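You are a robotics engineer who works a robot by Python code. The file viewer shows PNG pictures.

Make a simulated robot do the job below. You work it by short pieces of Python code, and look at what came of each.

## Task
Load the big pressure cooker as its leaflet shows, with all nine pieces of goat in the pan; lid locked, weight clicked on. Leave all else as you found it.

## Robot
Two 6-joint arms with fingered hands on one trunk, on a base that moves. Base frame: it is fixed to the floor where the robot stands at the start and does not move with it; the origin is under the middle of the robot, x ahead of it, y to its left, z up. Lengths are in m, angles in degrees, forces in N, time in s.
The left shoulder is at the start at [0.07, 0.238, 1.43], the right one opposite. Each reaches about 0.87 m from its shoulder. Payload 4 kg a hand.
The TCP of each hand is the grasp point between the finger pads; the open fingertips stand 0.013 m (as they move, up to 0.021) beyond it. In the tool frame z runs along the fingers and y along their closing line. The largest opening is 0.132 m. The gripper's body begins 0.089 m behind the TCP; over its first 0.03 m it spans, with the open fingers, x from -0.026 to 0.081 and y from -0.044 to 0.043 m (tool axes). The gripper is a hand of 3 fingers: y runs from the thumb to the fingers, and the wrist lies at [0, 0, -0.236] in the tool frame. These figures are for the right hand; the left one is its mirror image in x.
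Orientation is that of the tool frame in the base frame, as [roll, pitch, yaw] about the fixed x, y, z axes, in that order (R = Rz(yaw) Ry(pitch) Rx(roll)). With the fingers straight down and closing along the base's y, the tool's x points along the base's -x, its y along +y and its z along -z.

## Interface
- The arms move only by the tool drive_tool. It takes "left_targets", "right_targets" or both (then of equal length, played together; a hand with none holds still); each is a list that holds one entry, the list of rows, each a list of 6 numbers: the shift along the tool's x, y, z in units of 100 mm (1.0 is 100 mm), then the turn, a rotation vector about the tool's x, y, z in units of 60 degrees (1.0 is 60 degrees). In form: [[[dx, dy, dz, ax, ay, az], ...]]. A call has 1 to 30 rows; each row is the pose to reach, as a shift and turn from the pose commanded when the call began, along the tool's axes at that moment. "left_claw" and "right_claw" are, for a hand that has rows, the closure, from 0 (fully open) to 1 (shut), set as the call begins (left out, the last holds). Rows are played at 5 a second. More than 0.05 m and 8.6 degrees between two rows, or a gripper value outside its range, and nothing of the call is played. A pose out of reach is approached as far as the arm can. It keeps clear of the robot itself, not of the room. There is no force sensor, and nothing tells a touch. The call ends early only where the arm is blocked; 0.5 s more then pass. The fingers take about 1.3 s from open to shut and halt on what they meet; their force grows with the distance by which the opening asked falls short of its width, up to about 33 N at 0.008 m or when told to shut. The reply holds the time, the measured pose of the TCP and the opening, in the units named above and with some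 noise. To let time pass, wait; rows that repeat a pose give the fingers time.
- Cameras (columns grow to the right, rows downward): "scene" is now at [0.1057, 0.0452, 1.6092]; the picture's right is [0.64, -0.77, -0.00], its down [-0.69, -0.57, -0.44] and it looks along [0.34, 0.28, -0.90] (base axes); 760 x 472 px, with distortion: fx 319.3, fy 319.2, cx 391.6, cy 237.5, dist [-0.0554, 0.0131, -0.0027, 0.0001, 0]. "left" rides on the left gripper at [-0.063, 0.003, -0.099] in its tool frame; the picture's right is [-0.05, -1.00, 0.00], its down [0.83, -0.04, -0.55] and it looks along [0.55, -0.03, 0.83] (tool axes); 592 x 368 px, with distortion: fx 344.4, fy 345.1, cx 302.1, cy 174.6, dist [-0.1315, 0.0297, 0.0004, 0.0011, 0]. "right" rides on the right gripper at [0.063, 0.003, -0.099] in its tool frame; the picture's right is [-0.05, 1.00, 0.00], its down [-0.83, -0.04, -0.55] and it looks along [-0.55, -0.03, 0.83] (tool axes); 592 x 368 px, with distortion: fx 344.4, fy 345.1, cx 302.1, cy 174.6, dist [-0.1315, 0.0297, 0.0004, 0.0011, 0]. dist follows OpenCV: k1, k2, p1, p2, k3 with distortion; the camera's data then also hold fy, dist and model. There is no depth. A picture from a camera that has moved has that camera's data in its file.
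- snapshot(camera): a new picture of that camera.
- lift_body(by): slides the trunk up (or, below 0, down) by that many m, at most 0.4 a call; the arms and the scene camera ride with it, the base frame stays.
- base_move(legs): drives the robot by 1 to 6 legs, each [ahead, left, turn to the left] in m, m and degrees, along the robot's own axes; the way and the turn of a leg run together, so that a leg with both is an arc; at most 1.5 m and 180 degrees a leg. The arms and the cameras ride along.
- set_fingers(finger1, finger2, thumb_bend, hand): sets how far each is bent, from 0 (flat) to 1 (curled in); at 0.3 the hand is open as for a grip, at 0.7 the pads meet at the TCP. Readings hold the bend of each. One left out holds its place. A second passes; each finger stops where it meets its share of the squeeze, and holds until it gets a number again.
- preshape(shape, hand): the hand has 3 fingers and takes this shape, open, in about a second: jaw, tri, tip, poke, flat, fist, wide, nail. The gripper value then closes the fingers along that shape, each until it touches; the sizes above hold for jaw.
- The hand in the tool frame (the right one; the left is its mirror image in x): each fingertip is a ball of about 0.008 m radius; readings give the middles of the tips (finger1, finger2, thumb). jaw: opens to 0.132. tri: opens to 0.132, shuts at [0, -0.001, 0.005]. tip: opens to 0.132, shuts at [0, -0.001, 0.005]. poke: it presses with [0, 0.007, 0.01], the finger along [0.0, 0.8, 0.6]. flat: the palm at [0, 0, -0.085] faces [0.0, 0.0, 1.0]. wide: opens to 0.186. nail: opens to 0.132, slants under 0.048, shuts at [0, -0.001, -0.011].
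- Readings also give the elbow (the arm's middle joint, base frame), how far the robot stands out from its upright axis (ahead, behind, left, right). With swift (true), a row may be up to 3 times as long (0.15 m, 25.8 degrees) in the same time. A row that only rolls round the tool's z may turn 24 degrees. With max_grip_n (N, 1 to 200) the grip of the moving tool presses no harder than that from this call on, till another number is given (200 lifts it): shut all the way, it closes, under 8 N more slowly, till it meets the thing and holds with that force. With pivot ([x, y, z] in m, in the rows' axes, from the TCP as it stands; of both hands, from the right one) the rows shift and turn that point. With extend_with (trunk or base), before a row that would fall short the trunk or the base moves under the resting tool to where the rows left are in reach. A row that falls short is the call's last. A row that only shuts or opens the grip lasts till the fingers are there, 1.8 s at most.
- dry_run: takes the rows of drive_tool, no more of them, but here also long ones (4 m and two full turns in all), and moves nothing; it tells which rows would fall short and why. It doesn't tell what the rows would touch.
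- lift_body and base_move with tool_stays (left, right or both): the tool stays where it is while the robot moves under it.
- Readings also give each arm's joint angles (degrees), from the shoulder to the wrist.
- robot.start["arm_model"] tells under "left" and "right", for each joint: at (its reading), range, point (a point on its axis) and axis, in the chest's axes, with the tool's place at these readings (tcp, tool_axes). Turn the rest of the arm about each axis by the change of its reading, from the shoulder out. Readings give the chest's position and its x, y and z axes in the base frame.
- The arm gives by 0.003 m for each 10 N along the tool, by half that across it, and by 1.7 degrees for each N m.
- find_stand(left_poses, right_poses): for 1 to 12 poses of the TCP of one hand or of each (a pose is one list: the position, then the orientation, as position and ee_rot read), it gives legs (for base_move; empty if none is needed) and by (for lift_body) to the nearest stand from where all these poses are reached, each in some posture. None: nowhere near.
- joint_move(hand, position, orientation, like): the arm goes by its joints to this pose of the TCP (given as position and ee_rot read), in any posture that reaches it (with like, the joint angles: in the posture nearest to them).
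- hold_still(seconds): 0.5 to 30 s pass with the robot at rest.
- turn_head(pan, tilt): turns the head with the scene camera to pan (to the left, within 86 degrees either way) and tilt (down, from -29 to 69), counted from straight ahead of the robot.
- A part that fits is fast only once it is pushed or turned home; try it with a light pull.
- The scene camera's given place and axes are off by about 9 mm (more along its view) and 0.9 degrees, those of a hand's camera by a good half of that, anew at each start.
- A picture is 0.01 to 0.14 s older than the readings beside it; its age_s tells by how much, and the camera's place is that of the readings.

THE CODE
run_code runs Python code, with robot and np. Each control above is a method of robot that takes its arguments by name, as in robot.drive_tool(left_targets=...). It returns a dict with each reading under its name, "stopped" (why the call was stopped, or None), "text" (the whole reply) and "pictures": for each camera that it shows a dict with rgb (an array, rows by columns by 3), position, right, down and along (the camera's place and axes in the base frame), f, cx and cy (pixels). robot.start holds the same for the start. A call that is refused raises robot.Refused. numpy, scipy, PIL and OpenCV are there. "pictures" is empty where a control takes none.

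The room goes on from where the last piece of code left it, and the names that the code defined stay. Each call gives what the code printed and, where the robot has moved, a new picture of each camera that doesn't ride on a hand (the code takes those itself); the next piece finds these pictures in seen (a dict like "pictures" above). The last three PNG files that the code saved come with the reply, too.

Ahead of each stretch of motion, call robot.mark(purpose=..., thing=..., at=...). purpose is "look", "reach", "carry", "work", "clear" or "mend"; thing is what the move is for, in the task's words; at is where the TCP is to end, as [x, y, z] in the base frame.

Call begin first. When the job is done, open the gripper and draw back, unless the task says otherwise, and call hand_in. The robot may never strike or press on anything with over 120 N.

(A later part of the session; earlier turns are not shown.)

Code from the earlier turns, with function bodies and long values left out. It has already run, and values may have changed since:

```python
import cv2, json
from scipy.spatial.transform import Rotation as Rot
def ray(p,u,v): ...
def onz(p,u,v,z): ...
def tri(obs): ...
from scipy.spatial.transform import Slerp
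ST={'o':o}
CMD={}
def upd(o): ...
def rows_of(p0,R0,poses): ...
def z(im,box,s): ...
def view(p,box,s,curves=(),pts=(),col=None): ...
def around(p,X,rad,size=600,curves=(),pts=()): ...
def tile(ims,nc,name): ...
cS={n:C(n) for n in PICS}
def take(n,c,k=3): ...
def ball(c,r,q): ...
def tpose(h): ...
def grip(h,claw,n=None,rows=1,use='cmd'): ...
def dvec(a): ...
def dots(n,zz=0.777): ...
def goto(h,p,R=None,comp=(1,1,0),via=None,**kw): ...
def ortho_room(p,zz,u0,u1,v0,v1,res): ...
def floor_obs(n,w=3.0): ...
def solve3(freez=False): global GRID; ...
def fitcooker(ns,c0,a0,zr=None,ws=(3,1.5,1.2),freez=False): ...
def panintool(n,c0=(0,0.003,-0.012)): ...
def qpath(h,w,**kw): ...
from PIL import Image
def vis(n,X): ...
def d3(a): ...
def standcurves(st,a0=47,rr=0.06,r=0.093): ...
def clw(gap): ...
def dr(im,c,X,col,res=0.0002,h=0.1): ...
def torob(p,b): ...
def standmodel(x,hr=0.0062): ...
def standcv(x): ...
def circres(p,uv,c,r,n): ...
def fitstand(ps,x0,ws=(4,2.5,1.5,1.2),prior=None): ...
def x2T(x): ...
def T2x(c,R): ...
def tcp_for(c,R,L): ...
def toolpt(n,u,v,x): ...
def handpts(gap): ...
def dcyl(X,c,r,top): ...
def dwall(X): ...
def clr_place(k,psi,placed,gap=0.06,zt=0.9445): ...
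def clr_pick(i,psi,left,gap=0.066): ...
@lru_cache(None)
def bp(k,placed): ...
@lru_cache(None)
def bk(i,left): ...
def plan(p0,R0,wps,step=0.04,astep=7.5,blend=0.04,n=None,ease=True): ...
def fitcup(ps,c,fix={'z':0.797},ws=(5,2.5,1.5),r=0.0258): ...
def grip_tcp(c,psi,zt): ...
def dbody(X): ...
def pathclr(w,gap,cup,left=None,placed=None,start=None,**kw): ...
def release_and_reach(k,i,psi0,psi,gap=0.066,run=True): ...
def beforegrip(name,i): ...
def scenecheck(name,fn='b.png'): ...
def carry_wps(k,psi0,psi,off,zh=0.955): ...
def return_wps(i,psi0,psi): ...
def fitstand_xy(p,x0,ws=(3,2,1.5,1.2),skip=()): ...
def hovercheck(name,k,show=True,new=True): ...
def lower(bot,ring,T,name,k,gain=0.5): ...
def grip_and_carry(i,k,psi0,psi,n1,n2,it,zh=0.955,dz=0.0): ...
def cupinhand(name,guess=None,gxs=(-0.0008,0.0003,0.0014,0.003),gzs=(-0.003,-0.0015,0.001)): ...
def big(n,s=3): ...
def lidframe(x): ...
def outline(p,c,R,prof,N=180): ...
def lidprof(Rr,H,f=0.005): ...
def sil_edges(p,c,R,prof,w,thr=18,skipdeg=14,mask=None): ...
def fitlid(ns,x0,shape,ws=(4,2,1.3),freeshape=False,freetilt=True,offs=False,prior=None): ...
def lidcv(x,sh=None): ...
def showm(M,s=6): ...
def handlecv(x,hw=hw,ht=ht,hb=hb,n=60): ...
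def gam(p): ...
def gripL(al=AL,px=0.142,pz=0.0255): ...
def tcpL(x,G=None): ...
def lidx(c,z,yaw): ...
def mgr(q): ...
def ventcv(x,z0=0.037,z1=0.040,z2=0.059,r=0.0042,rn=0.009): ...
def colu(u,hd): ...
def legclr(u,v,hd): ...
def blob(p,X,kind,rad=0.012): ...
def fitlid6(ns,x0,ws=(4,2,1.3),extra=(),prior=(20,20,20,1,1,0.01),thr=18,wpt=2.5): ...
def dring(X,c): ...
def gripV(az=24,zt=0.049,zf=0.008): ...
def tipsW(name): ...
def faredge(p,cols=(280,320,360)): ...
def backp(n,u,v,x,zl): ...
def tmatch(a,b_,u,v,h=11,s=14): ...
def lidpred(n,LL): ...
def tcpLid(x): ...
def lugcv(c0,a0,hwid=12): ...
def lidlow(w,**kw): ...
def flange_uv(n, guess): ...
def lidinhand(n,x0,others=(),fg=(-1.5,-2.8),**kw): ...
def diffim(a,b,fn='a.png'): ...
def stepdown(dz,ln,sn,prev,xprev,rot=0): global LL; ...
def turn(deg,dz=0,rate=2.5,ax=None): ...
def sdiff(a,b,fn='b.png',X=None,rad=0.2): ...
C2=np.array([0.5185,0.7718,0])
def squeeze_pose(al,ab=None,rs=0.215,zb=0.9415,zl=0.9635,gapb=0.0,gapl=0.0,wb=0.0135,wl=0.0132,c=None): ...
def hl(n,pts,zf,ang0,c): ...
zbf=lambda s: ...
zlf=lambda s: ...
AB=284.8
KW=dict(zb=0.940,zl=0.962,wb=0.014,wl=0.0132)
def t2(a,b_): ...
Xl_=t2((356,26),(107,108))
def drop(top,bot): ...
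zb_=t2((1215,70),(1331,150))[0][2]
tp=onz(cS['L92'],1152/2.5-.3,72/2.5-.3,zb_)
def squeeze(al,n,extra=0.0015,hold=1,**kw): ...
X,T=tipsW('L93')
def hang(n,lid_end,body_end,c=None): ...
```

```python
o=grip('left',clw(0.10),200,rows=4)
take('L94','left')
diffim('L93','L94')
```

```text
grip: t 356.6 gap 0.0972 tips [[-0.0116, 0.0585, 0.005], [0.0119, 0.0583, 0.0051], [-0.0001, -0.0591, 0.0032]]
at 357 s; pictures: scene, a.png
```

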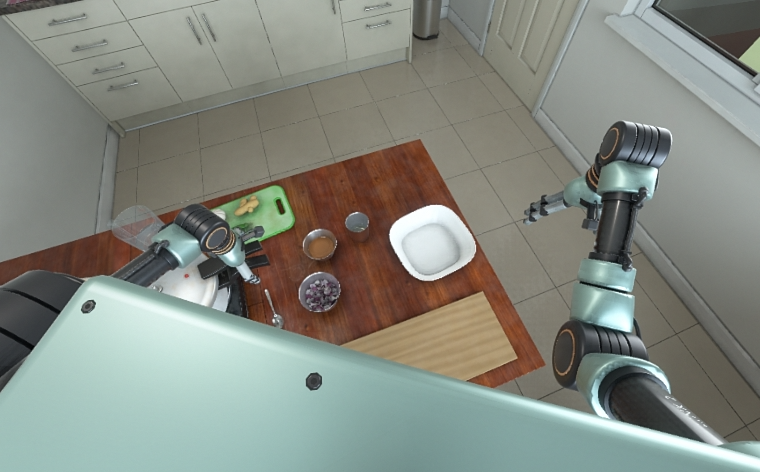

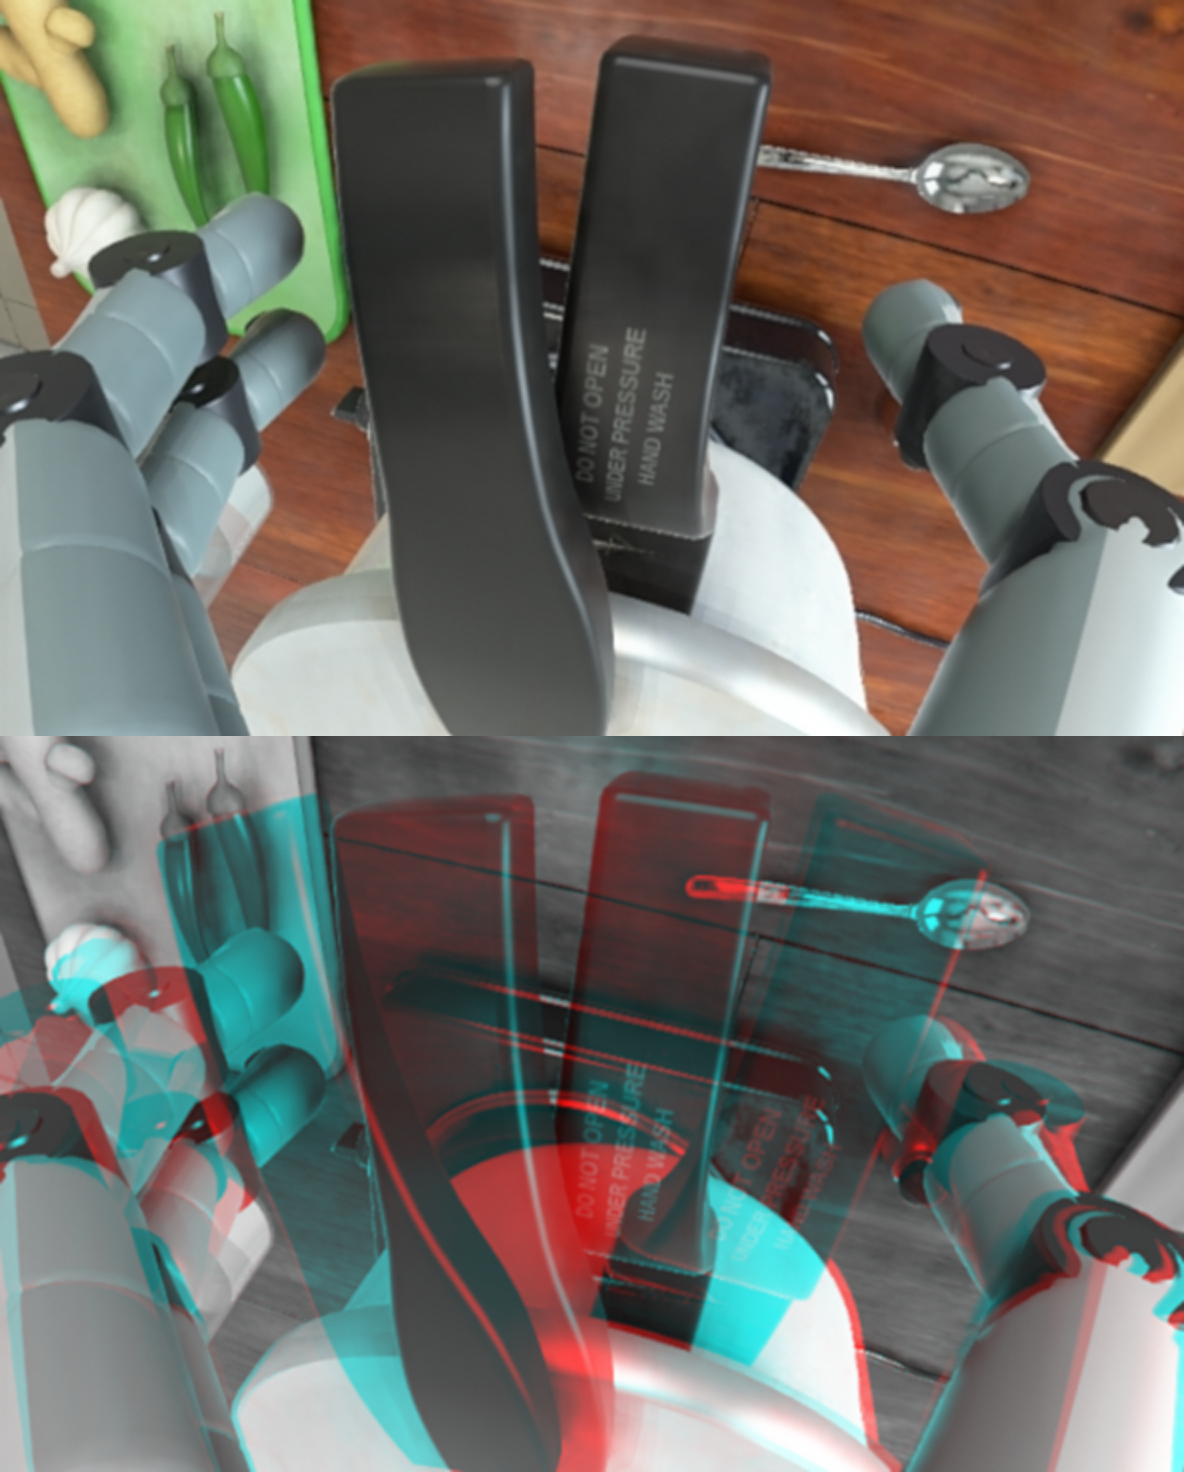

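```python
take('S61','scene',4)
x94=fitlid6(['S61'],lidx(C2,0.9447,298),ws=(6,4,2,1.3),prior=(20,20,3000,30,30,0.01))
x94h=fitlid6(['L94'],lidx(x94[:2],0.9447,298),ws=(6,4,2,1.3),prior=(20,20,20,300,300,0.01),thr=10)
C3=np.r_[x94[:2],0]
a=hang('L94',[(334*1.25,88*1.25),(497*1.25,82*1.25)],[(615*1.25,60*1.25),(766*1.25,82*1.25)],C3)
xl=lidx(C3,0.9447,a[0])
tile([view(cS['L94'],np.array([0,0,592,368]),2.5,lidcv(xl)+handlecv(xl)+handlecv(lidx(C3,0.937,a[1]))[1:])],1,'a.png')
sdiff('S57','S61')
tile([around(cS['S61'],[*C3[:2]+[0.04,-0.06],0.95],0.18,900,lidcv(xl)+handlecv(xl))],1,'c.png')
```

```text
lid [0.5189 0.7732 0.9447] tilt [0.35 0.56] yaw 298.2 res 0.06 edges 18 pts [[-0.1, 0.0]]
 lid [0.5197 0.7695 0.947 ] tilt [0.01 0.01] yaw 298.0 res 0.14 edges 18 pts []
L94 lid end [0.6404 0.5521 0.9605] body end [0.6065 0.5356 0.942 ] angles [298.8 290.2] rel 8.5
at 357 s; pictures: a.png, b.png, c.png
```

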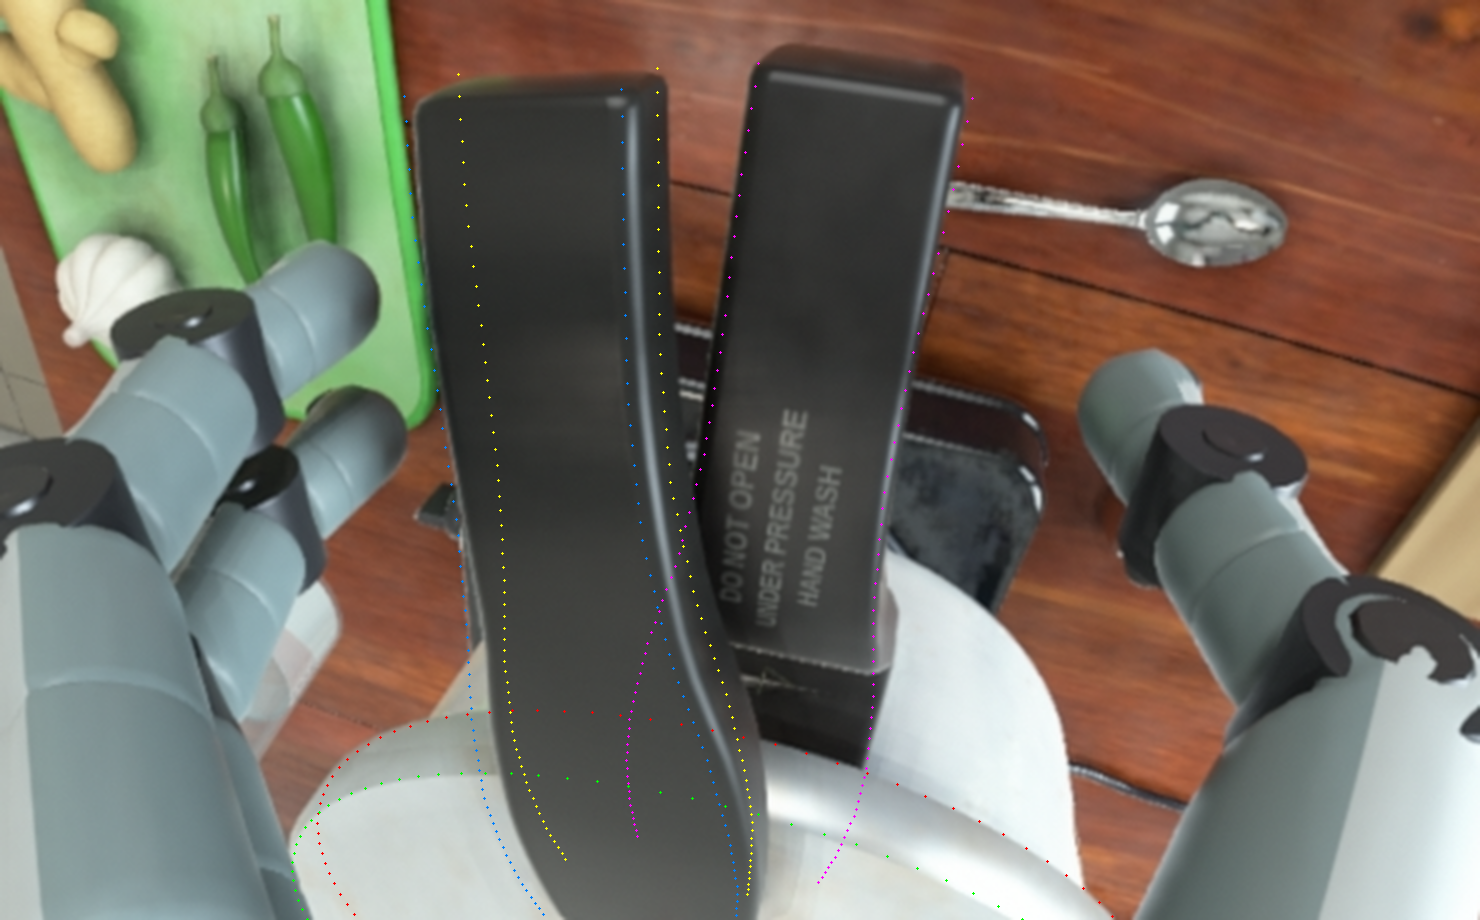

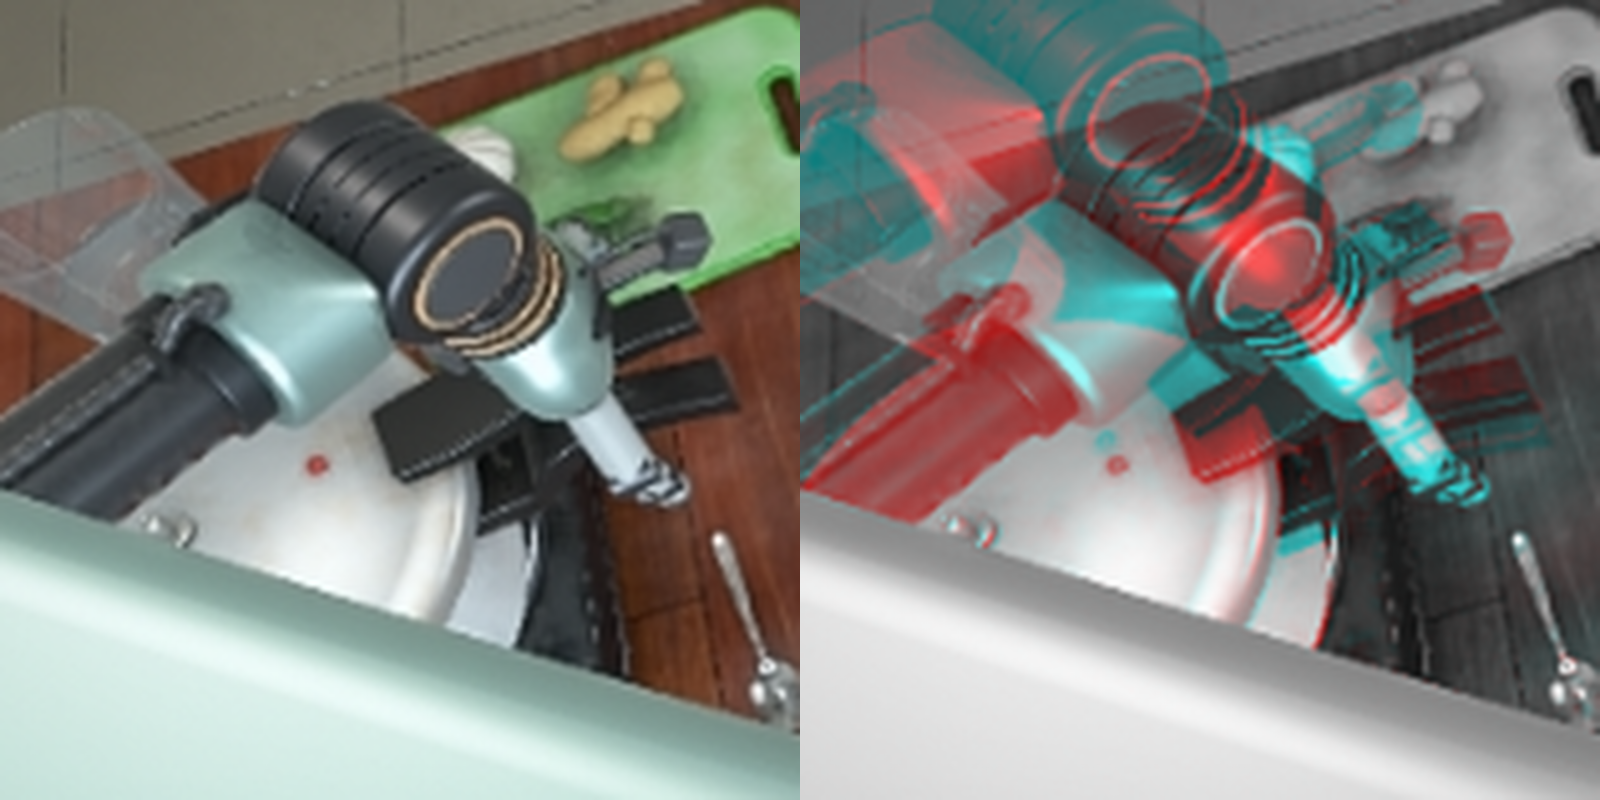

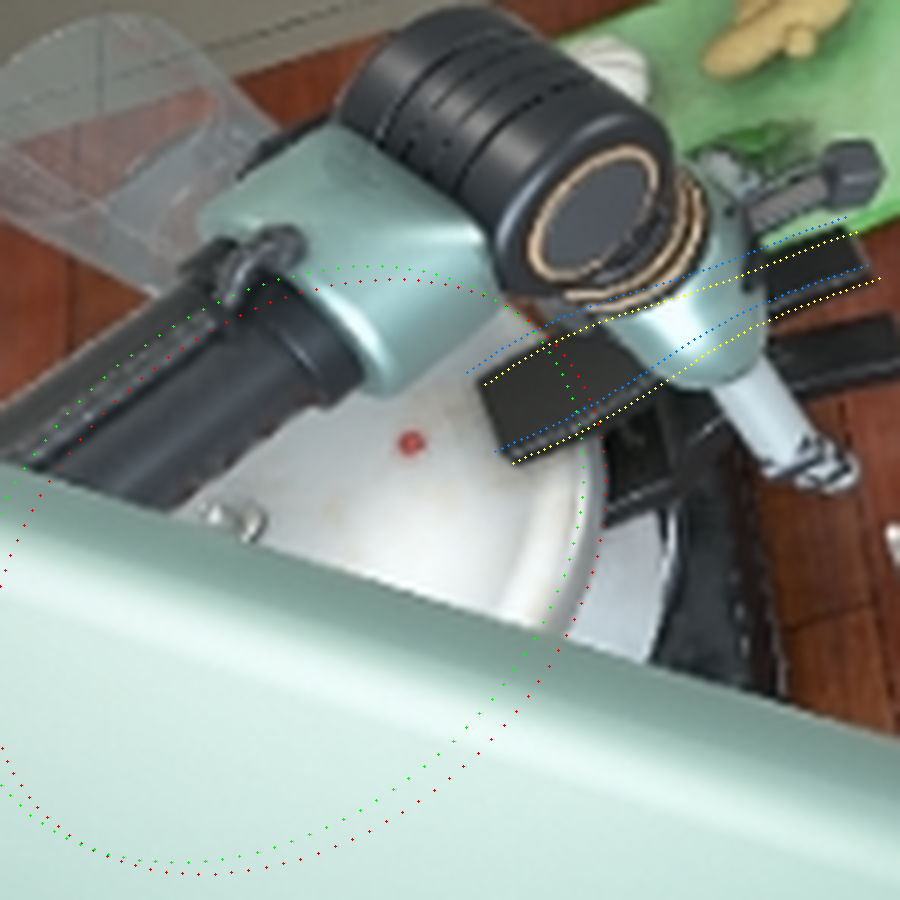

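```python
C2=np.array([0.5187,0.7722,0]); AB=290.2
def squeeze(al,n,extra=0.0015,hold=1,N=None,**kw):
    p,R,cl=squeeze_pose(al,gapb=-extra,gapl=-extra,**{**KW,**kw}); p0,R0=CMD['left']
    sl=Slerp([0,1],Rot.from_matrix([R0,R])); ps=[(p0+(p-p0)*t,sl(t).as_matrix()) for t in np.arange(1,n+1)/n]; ps+=[ps[-1]]*hold
    print('shift in tool',(R0.T@(p-p0)).round(4),'tilt',np.degrees(np.arcsin(R[2,1])).round(1))
    o=upd(robot.drive_tool(left_targets=[rows_of(p0,R0,ps)],left_claw=cl,**({} if N is None else dict(max_grip_n=N)))); CMD['left']=(p,R)
    if o['stopped']: CMD.clear(); print(o['text'])
    T=tpose('left'); print('t',o['time_s'],'asked gap',round(0.186*(1-cl),4),'gap',o['left_finger_gap'],'err',((T[0]-p)*1000).round(1),np.degrees(Rot.from_matrix(T[1]@R.T).as_rotvec()).round(1),o['left_fingertips'])
    return o
KW.update(zb=0.9415,zl=0.9625)
squeeze(AB,3,hold=3,N=16)
take('L95','left'); take('S62','scene'); X,T=tipsW('L95')
tile([view(cS['L95'],np.array([0,0,592,368]),2.5,[np.vstack([ball(x,0.008,cS['L95']) for x in X])]+lidcv(lidx(C2,0.9447,AB))[:1]+handlecv(lidx(C2,0.9447,AB))[:1]+handlecv(lidx(C2,0.937,AB))[1:])],1,'a.png')
sdiff('S61','S62')
```

```text
shift in tool [-0.0047 -0.0125 -0.0035] tilt 27.6
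t 358.2 asked gap 0.0284 gap 0.0617 err [ 1.  -0.8 -0. ] [-0.   0.4  0. ] [[-0.0117, 0.0461, 0.0049], [0.0123, 0.0458, 0.0048], [0.0002, -0.0336, 0.0041]]
at 358 s; pictures: scene, a.png, b.png
```

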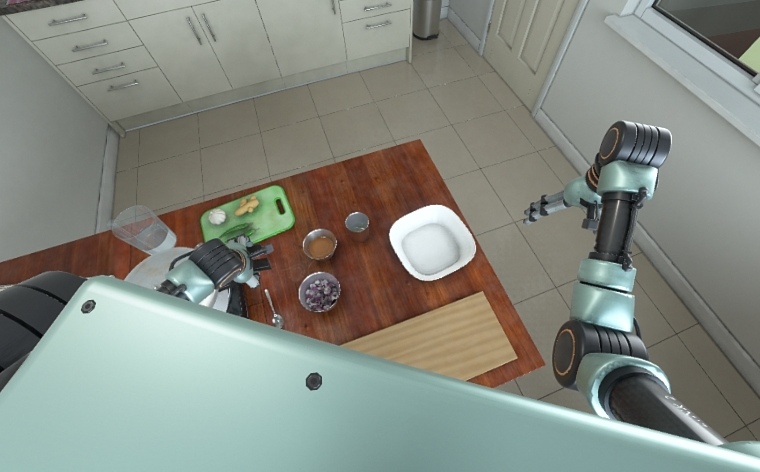

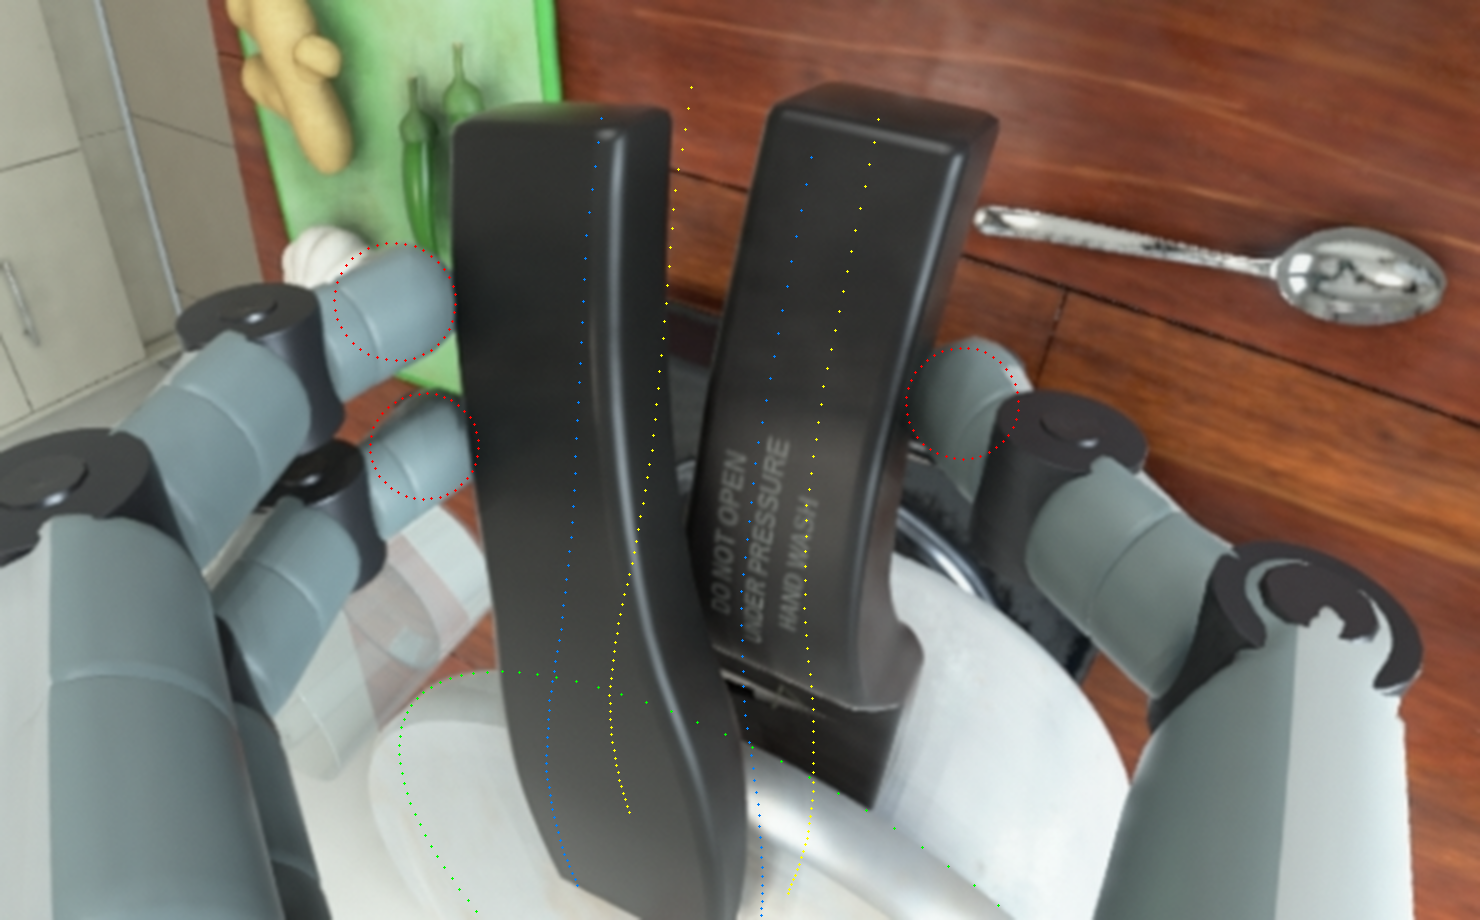

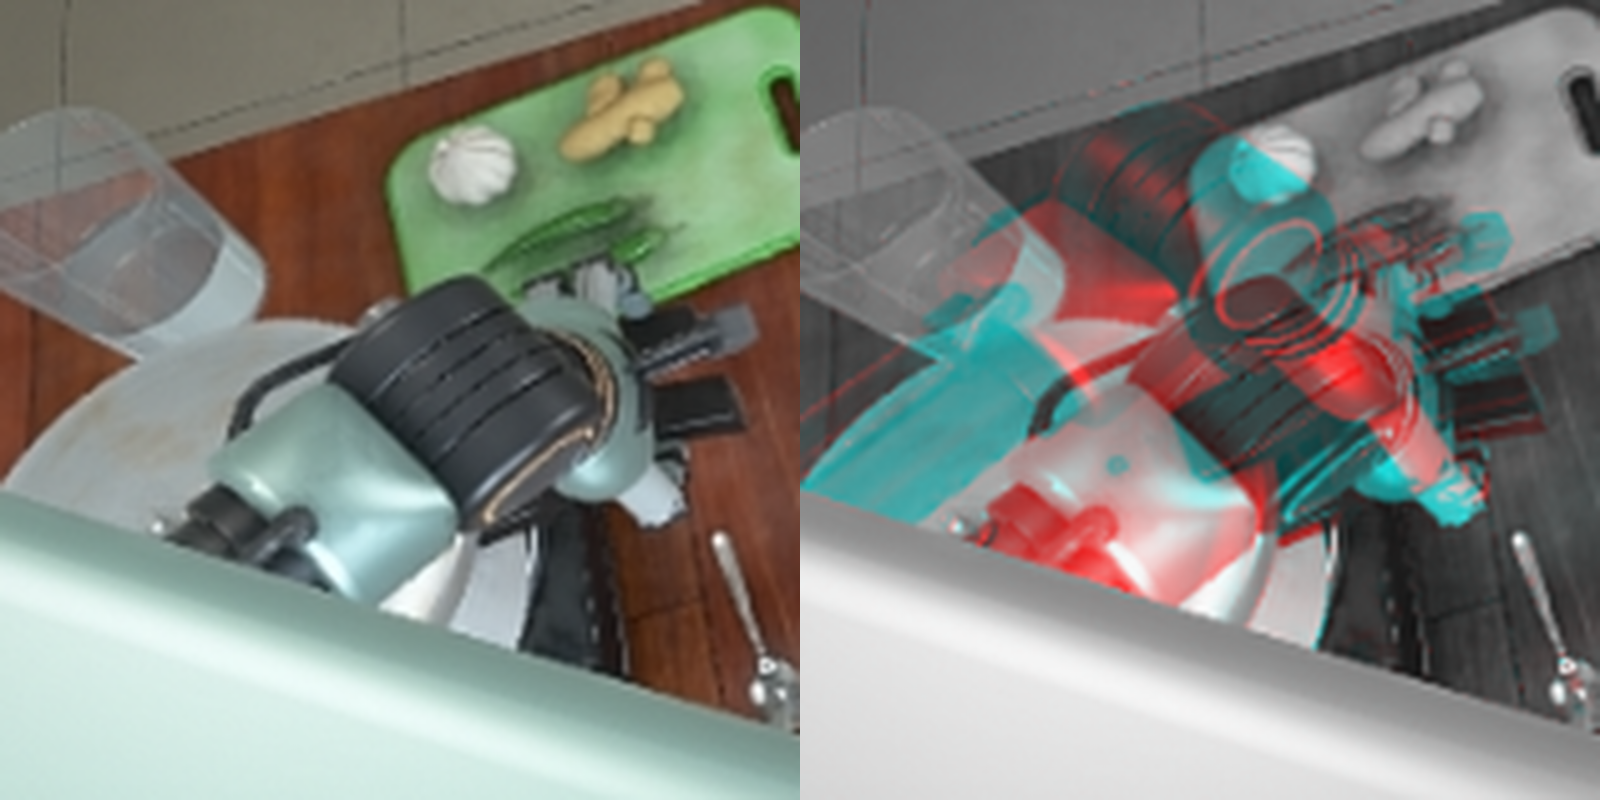

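```python
import inspect
take('S63','scene'); take('L96','left')
Image.fromarray(cv2.resize(cS['S63']['rgb'],None,fx=2.5,fy=2.5,interpolation=cv2.INTER_CUBIC)).save('a.png')
Image.fromarray(cv2.resize(cS['L96']['rgb'],None,fx=2.5,fy=2.5,interpolation=cv2.INTER_CUBIC)).save('b.png')
print(C2,AB,KW)
```

```text
[0.5187 0.7722 0.    ] 290.2 {'zb': 0.9415, 'zl': 0.9625, 'wb': 0.014, 'wl': 0.0132}
at 361 s; pictures: a.png, b.png
```

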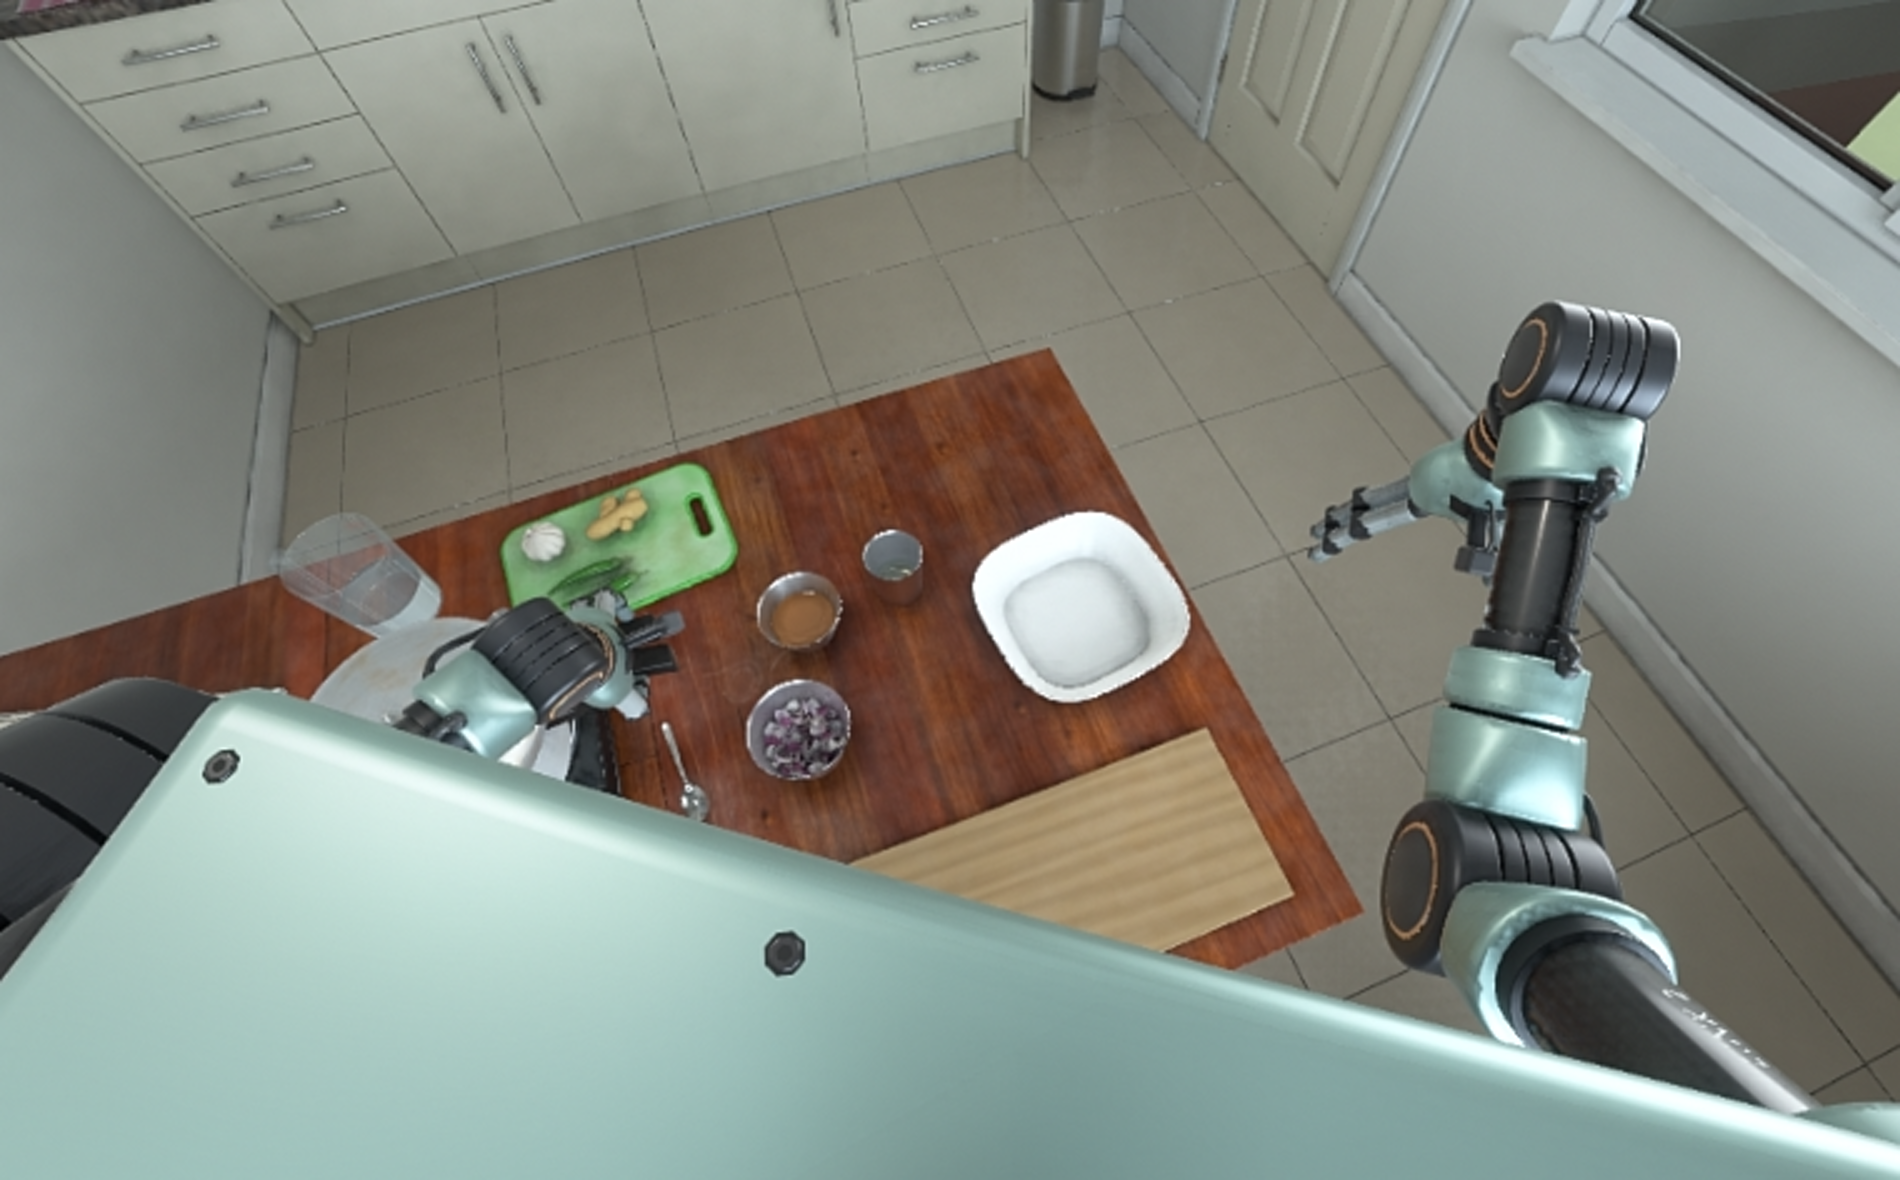

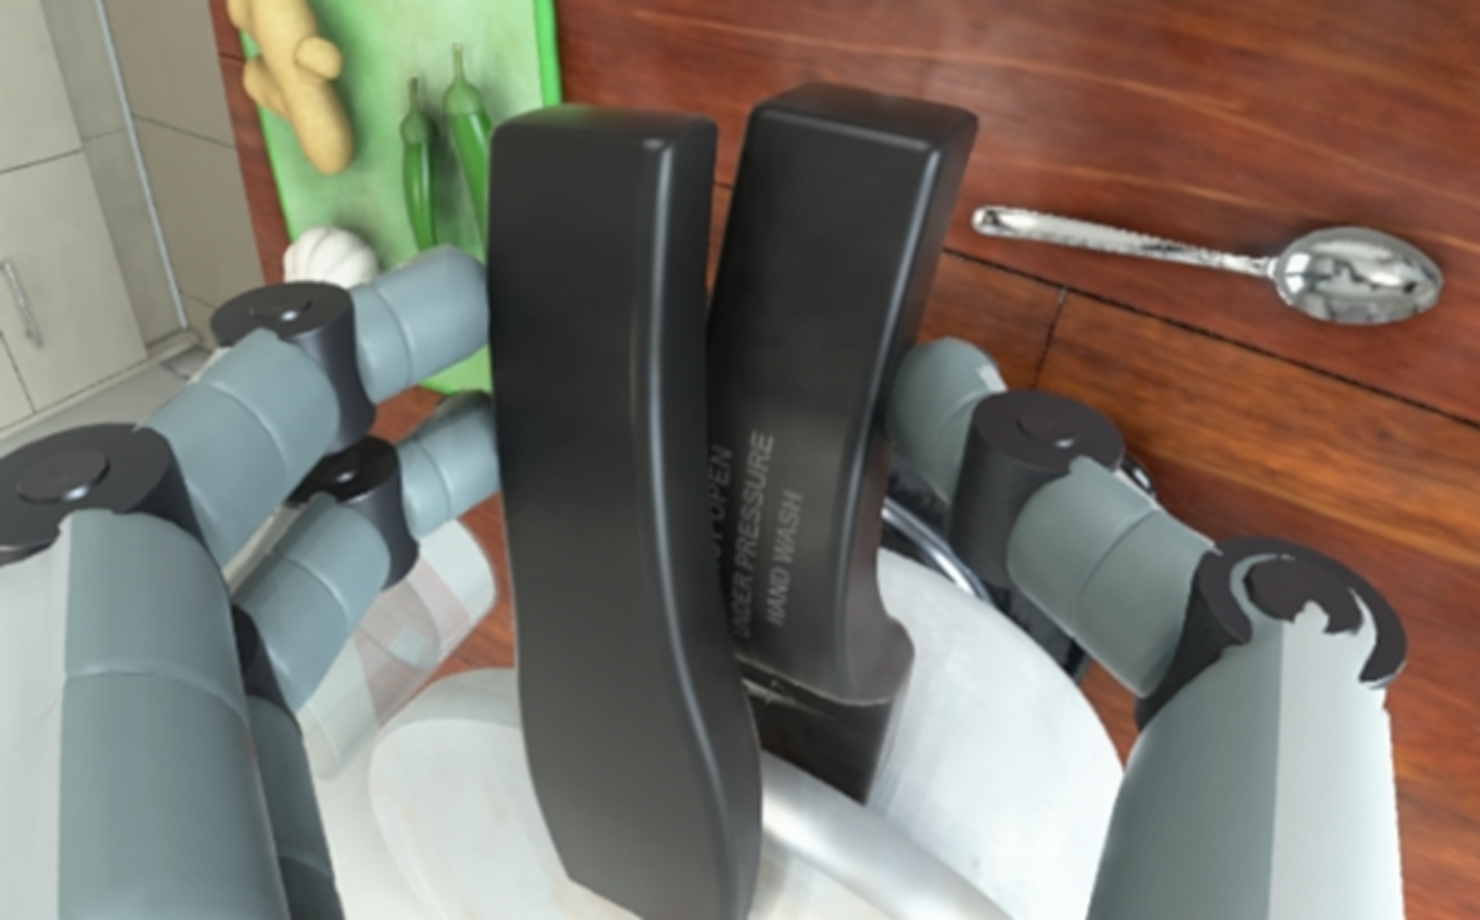

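```python
a=hang('L96',[(492,138),(668,143)],[(752,110),(938,146)])
print(tipsW('L96') if 'tipsW' in globals() else '')
T=tpose('left'); 
for t in ST['o']['left_fingertips']:
    w=T[0]+T[1]@np.array(t); d=w-C2; print(w.round(4),'r',np.hypot(*d[:2]).round(4),'ang',(np.degrees(np.arctan2(d[1],d[0]))%360).round(1))
print(CMD['left'][0], squeeze_pose(288.5,ab=288.5,**KW))
```

```text
L96 lid end [0.6224 0.5436 0.9605] body end [0.5971 0.532  0.942 ] angles [294.4 288.1] rel 6.3
(array([[0.6356, 0.5724, 0.9735],
       [0.627 , 0.5948, 0.9736],
       [0.5646, 0.559 , 0.9378]]), (array([0.591 , 0.5684, 0.9568]), array([[-0.3462,  0.8343,  0.429 ],
       [ 0.9382,  0.3065,  0.1609],
       [ 0.0028,  0.4582, -0.8889]])))
[0.6341 0.5722 0.9745] r 0.2308 ang 300.0
[0.6255 0.5947 0.9744] r 0.2072 ang 301.0
[0.5633 0.5588 0.9383] r 0.218 ang 281.8
[0.5904 0.5695 0.9564] (array([0.5845, 0.5675, 0.9565]), array([[-0.3173,  0.8529,  0.4146],
       [ 0.9483,  0.2854,  0.1387],
       [ 0.    ,  0.4372, -0.8994]]), 0.8330685214399325)
at 363 s; pictures: none, as the robot has not moved
```

```python
AB=288.2
robot.mark(purpose='work',thing='lid',at=[0.585,0.567,0.956])
p,R,cl=squeeze_pose(295.5,gapb=0.001,gapl=0.002,zb=0.9395,zl=0.9645,wb=.014,wl=.0132)
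print(p,np.degrees(np.arcsin(R[2,1])),cl,0.186*(1-cl))
o=squeeze(295.5,3,extra=-0.0015,hold=1,zb=0.9395,zl=0.9645)
T=tpose('left')
for t in o['left_fingertips']:
    w=T[0]+T[1]@np.array(t); d=w-C2; print(w.round(4),'r',np.hypot(*d[:2]).round(4),'ang',(np.degrees(np.arctan2(d[1],d[0]))%360).round(1))
take('L97','left',1)
Image.fromarray(cv2.resize(cS['L97']['rgb'],None,fx=2.5,fy=2.5,interpolation=cv2.INTER_CUBIC)).save('b.png')
```

```text
[0.5966 0.5739 0.9566] 18.789607044971582 0.6739386694704793 0.060647407478490845
shift in tool [0.0019 0.0062 0.003 ] tilt 18.8
t 363.9 asked gap 0.0606 gap 0.0572 err [-0.1  0.4  1.5] [-0.2  0.1  0.2] [[-0.0118, 0.0386, 0.0051], [0.0117, 0.0391, 0.005], [0.0001, -0.0355, 0.0039]]
[0.6359 0.5775 0.9656] r 0.2273 ang 301.0
[0.6275 0.5994 0.9658] r 0.2042 ang 302.2
[0.566  0.562  0.9431] r 0.2154 ang 282.7
at 364 s; pictures: scene, b.png
```

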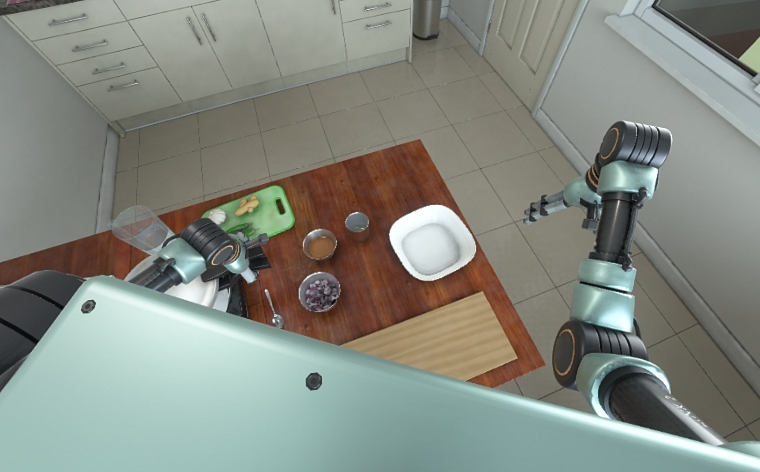

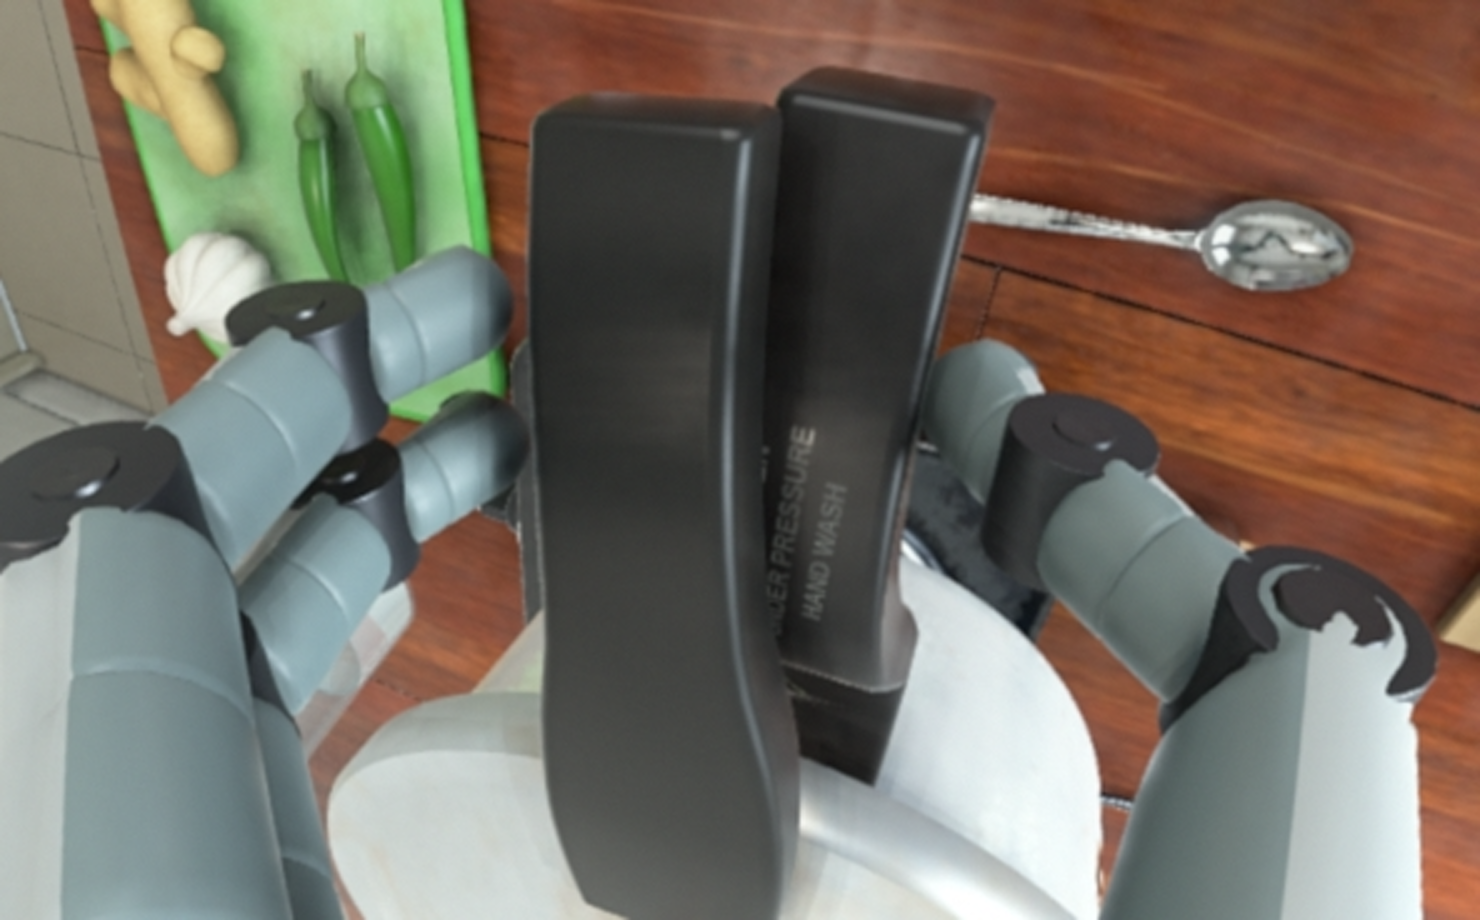

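```python
a=hang('L97',[(535,122),(750,132)],[(782,94),(978,128)])
AB=288.2
robot.mark(purpose='work',thing='lid',at=[0.585,0.567,0.956])
o=squeeze(288.2,5,extra=0.002,hold=3,N=33,zb=0.943,zl=0.960)
T=tpose('left')
for t in o['left_fingertips']:
    w=T[0]+T[1]@np.array(t); d=w-C2; print(w.round(4),'r',np.hypot(*d[:2]).round(4),'ang',(np.degrees(np.arctan2(d[1],d[0]))%360).round(1))
take('L98','left',1)
Image.fromarray(cv2.resize(cS['L98']['rgb'],None,fx=2.5,fy=2.5,interpolation=cv2.INTER_CUBIC)).save('b.png')
```

```text
L97 lid end [0.6209 0.5439 0.9605] body end [0.5984 0.5336 0.942 ] angles [294.1 288.5] rel 5.6
shift in tool [-0.0013 -0.0135 -0.004 ] tilt 23.4
t 365.6 asked gap 0.0257 gap 0.0349 err [ 1.3  1.3 -0.3] [-0.3  0.5  0.2] [[-0.0119, 0.0234, 0.0043], [0.0125, 0.0227, 0.0042], [-0.0003, -0.0231, 0.0017]]
[0.6107 0.5646 0.961 ] r 0.2271 ang 293.9
[0.6023 0.5875 0.9608] r 0.2028 ang 294.4
[0.5654 0.5617 0.9453] r 0.2156 ang 282.5
at 366 s; pictures: scene, b.png
```

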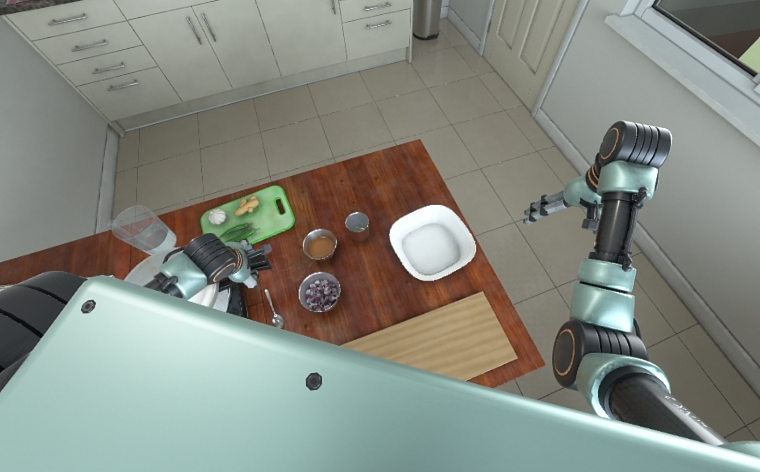

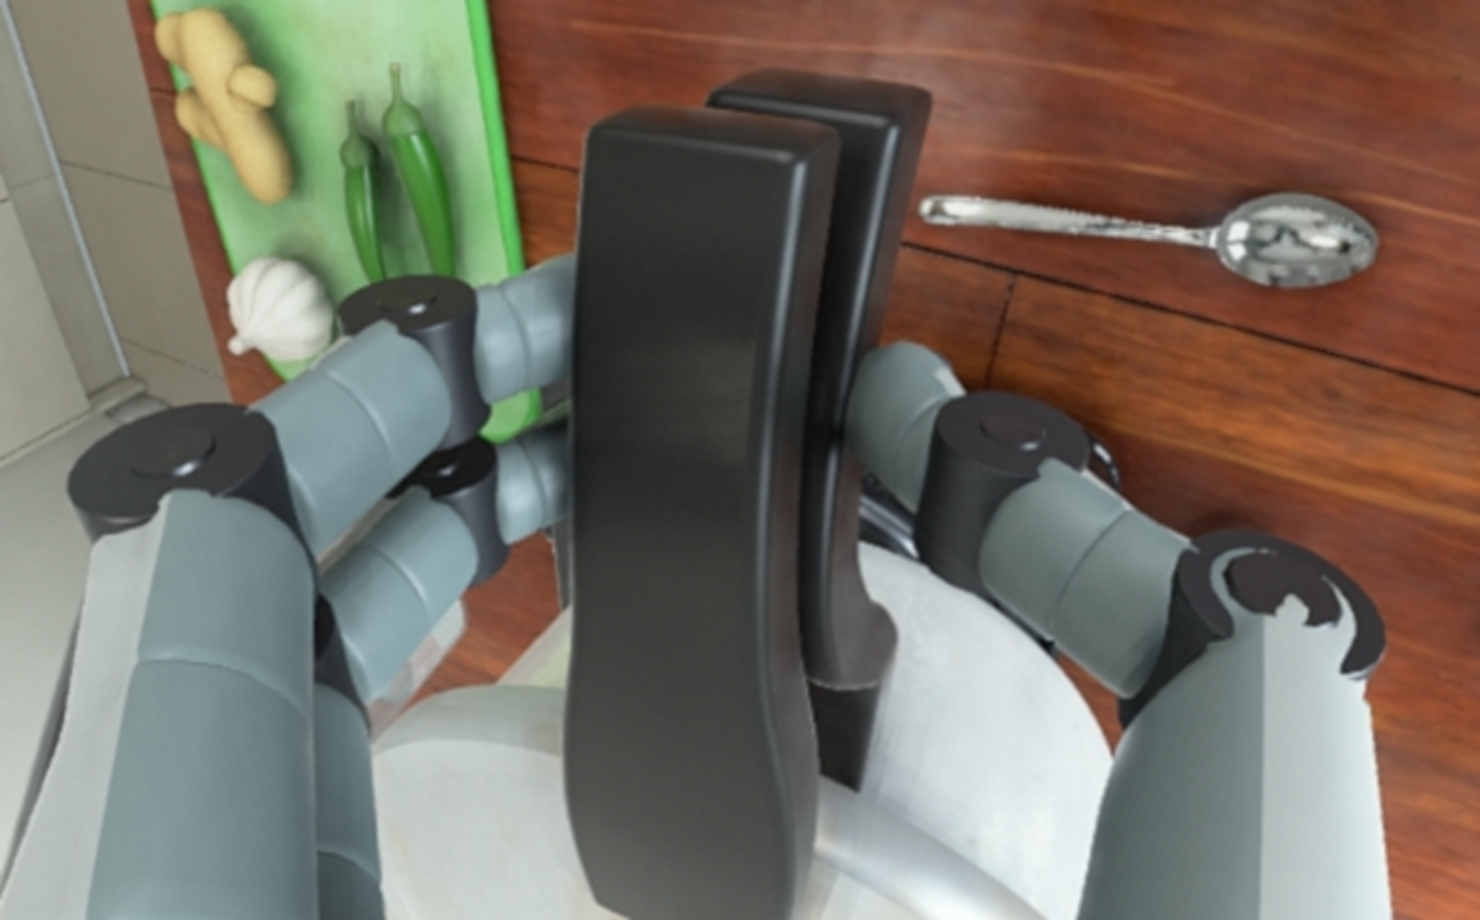

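```python
a=hang('L98',[(590,132),(805,160)],[(708,96),(897,124)])
c=cS['L98']
for nm,uvs in [('lid',[(590,132),(805,160),(838,135)]),('body',[(708,96),(897,124),(932,92)])]:
    for uv in uvs:
        print(nm,uv,[ (zz, np.round((lambda d:(d@d3(288.2),d@d3(18.2)))(onz(c,uv[0]/2.5-.3,uv[1]/2.5-.3,zz)-C2),4)) for zz in ([0.955,0.96,0.965,0.97] if nm=='lid' else [0.928,0.935,0.942,0.948])])
# triangulate body corners between L96,L97,L98 (body still)
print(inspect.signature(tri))
tile([cv2.resize(z(c['rgb'],np.array([210,10,400,130]),5),(950,600))],1,'a.png')
```

```text
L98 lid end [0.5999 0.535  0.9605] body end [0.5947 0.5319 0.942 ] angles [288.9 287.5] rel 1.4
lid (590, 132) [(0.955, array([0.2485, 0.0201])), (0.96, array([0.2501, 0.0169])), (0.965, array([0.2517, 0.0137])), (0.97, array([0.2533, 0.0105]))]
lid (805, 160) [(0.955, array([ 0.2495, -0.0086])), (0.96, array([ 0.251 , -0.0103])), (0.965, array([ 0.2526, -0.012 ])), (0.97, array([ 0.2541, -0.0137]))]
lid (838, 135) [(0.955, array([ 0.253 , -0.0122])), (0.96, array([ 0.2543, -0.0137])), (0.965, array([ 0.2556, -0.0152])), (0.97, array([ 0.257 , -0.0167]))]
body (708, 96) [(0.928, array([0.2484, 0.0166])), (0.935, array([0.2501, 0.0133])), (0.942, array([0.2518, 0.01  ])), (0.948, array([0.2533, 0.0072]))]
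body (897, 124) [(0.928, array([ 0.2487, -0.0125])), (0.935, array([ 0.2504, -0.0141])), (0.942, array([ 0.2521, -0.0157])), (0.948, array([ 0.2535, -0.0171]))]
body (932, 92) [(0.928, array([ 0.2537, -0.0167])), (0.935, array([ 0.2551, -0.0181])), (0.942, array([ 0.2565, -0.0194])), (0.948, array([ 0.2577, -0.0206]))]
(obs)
at 366 s; pictures: a.png
```

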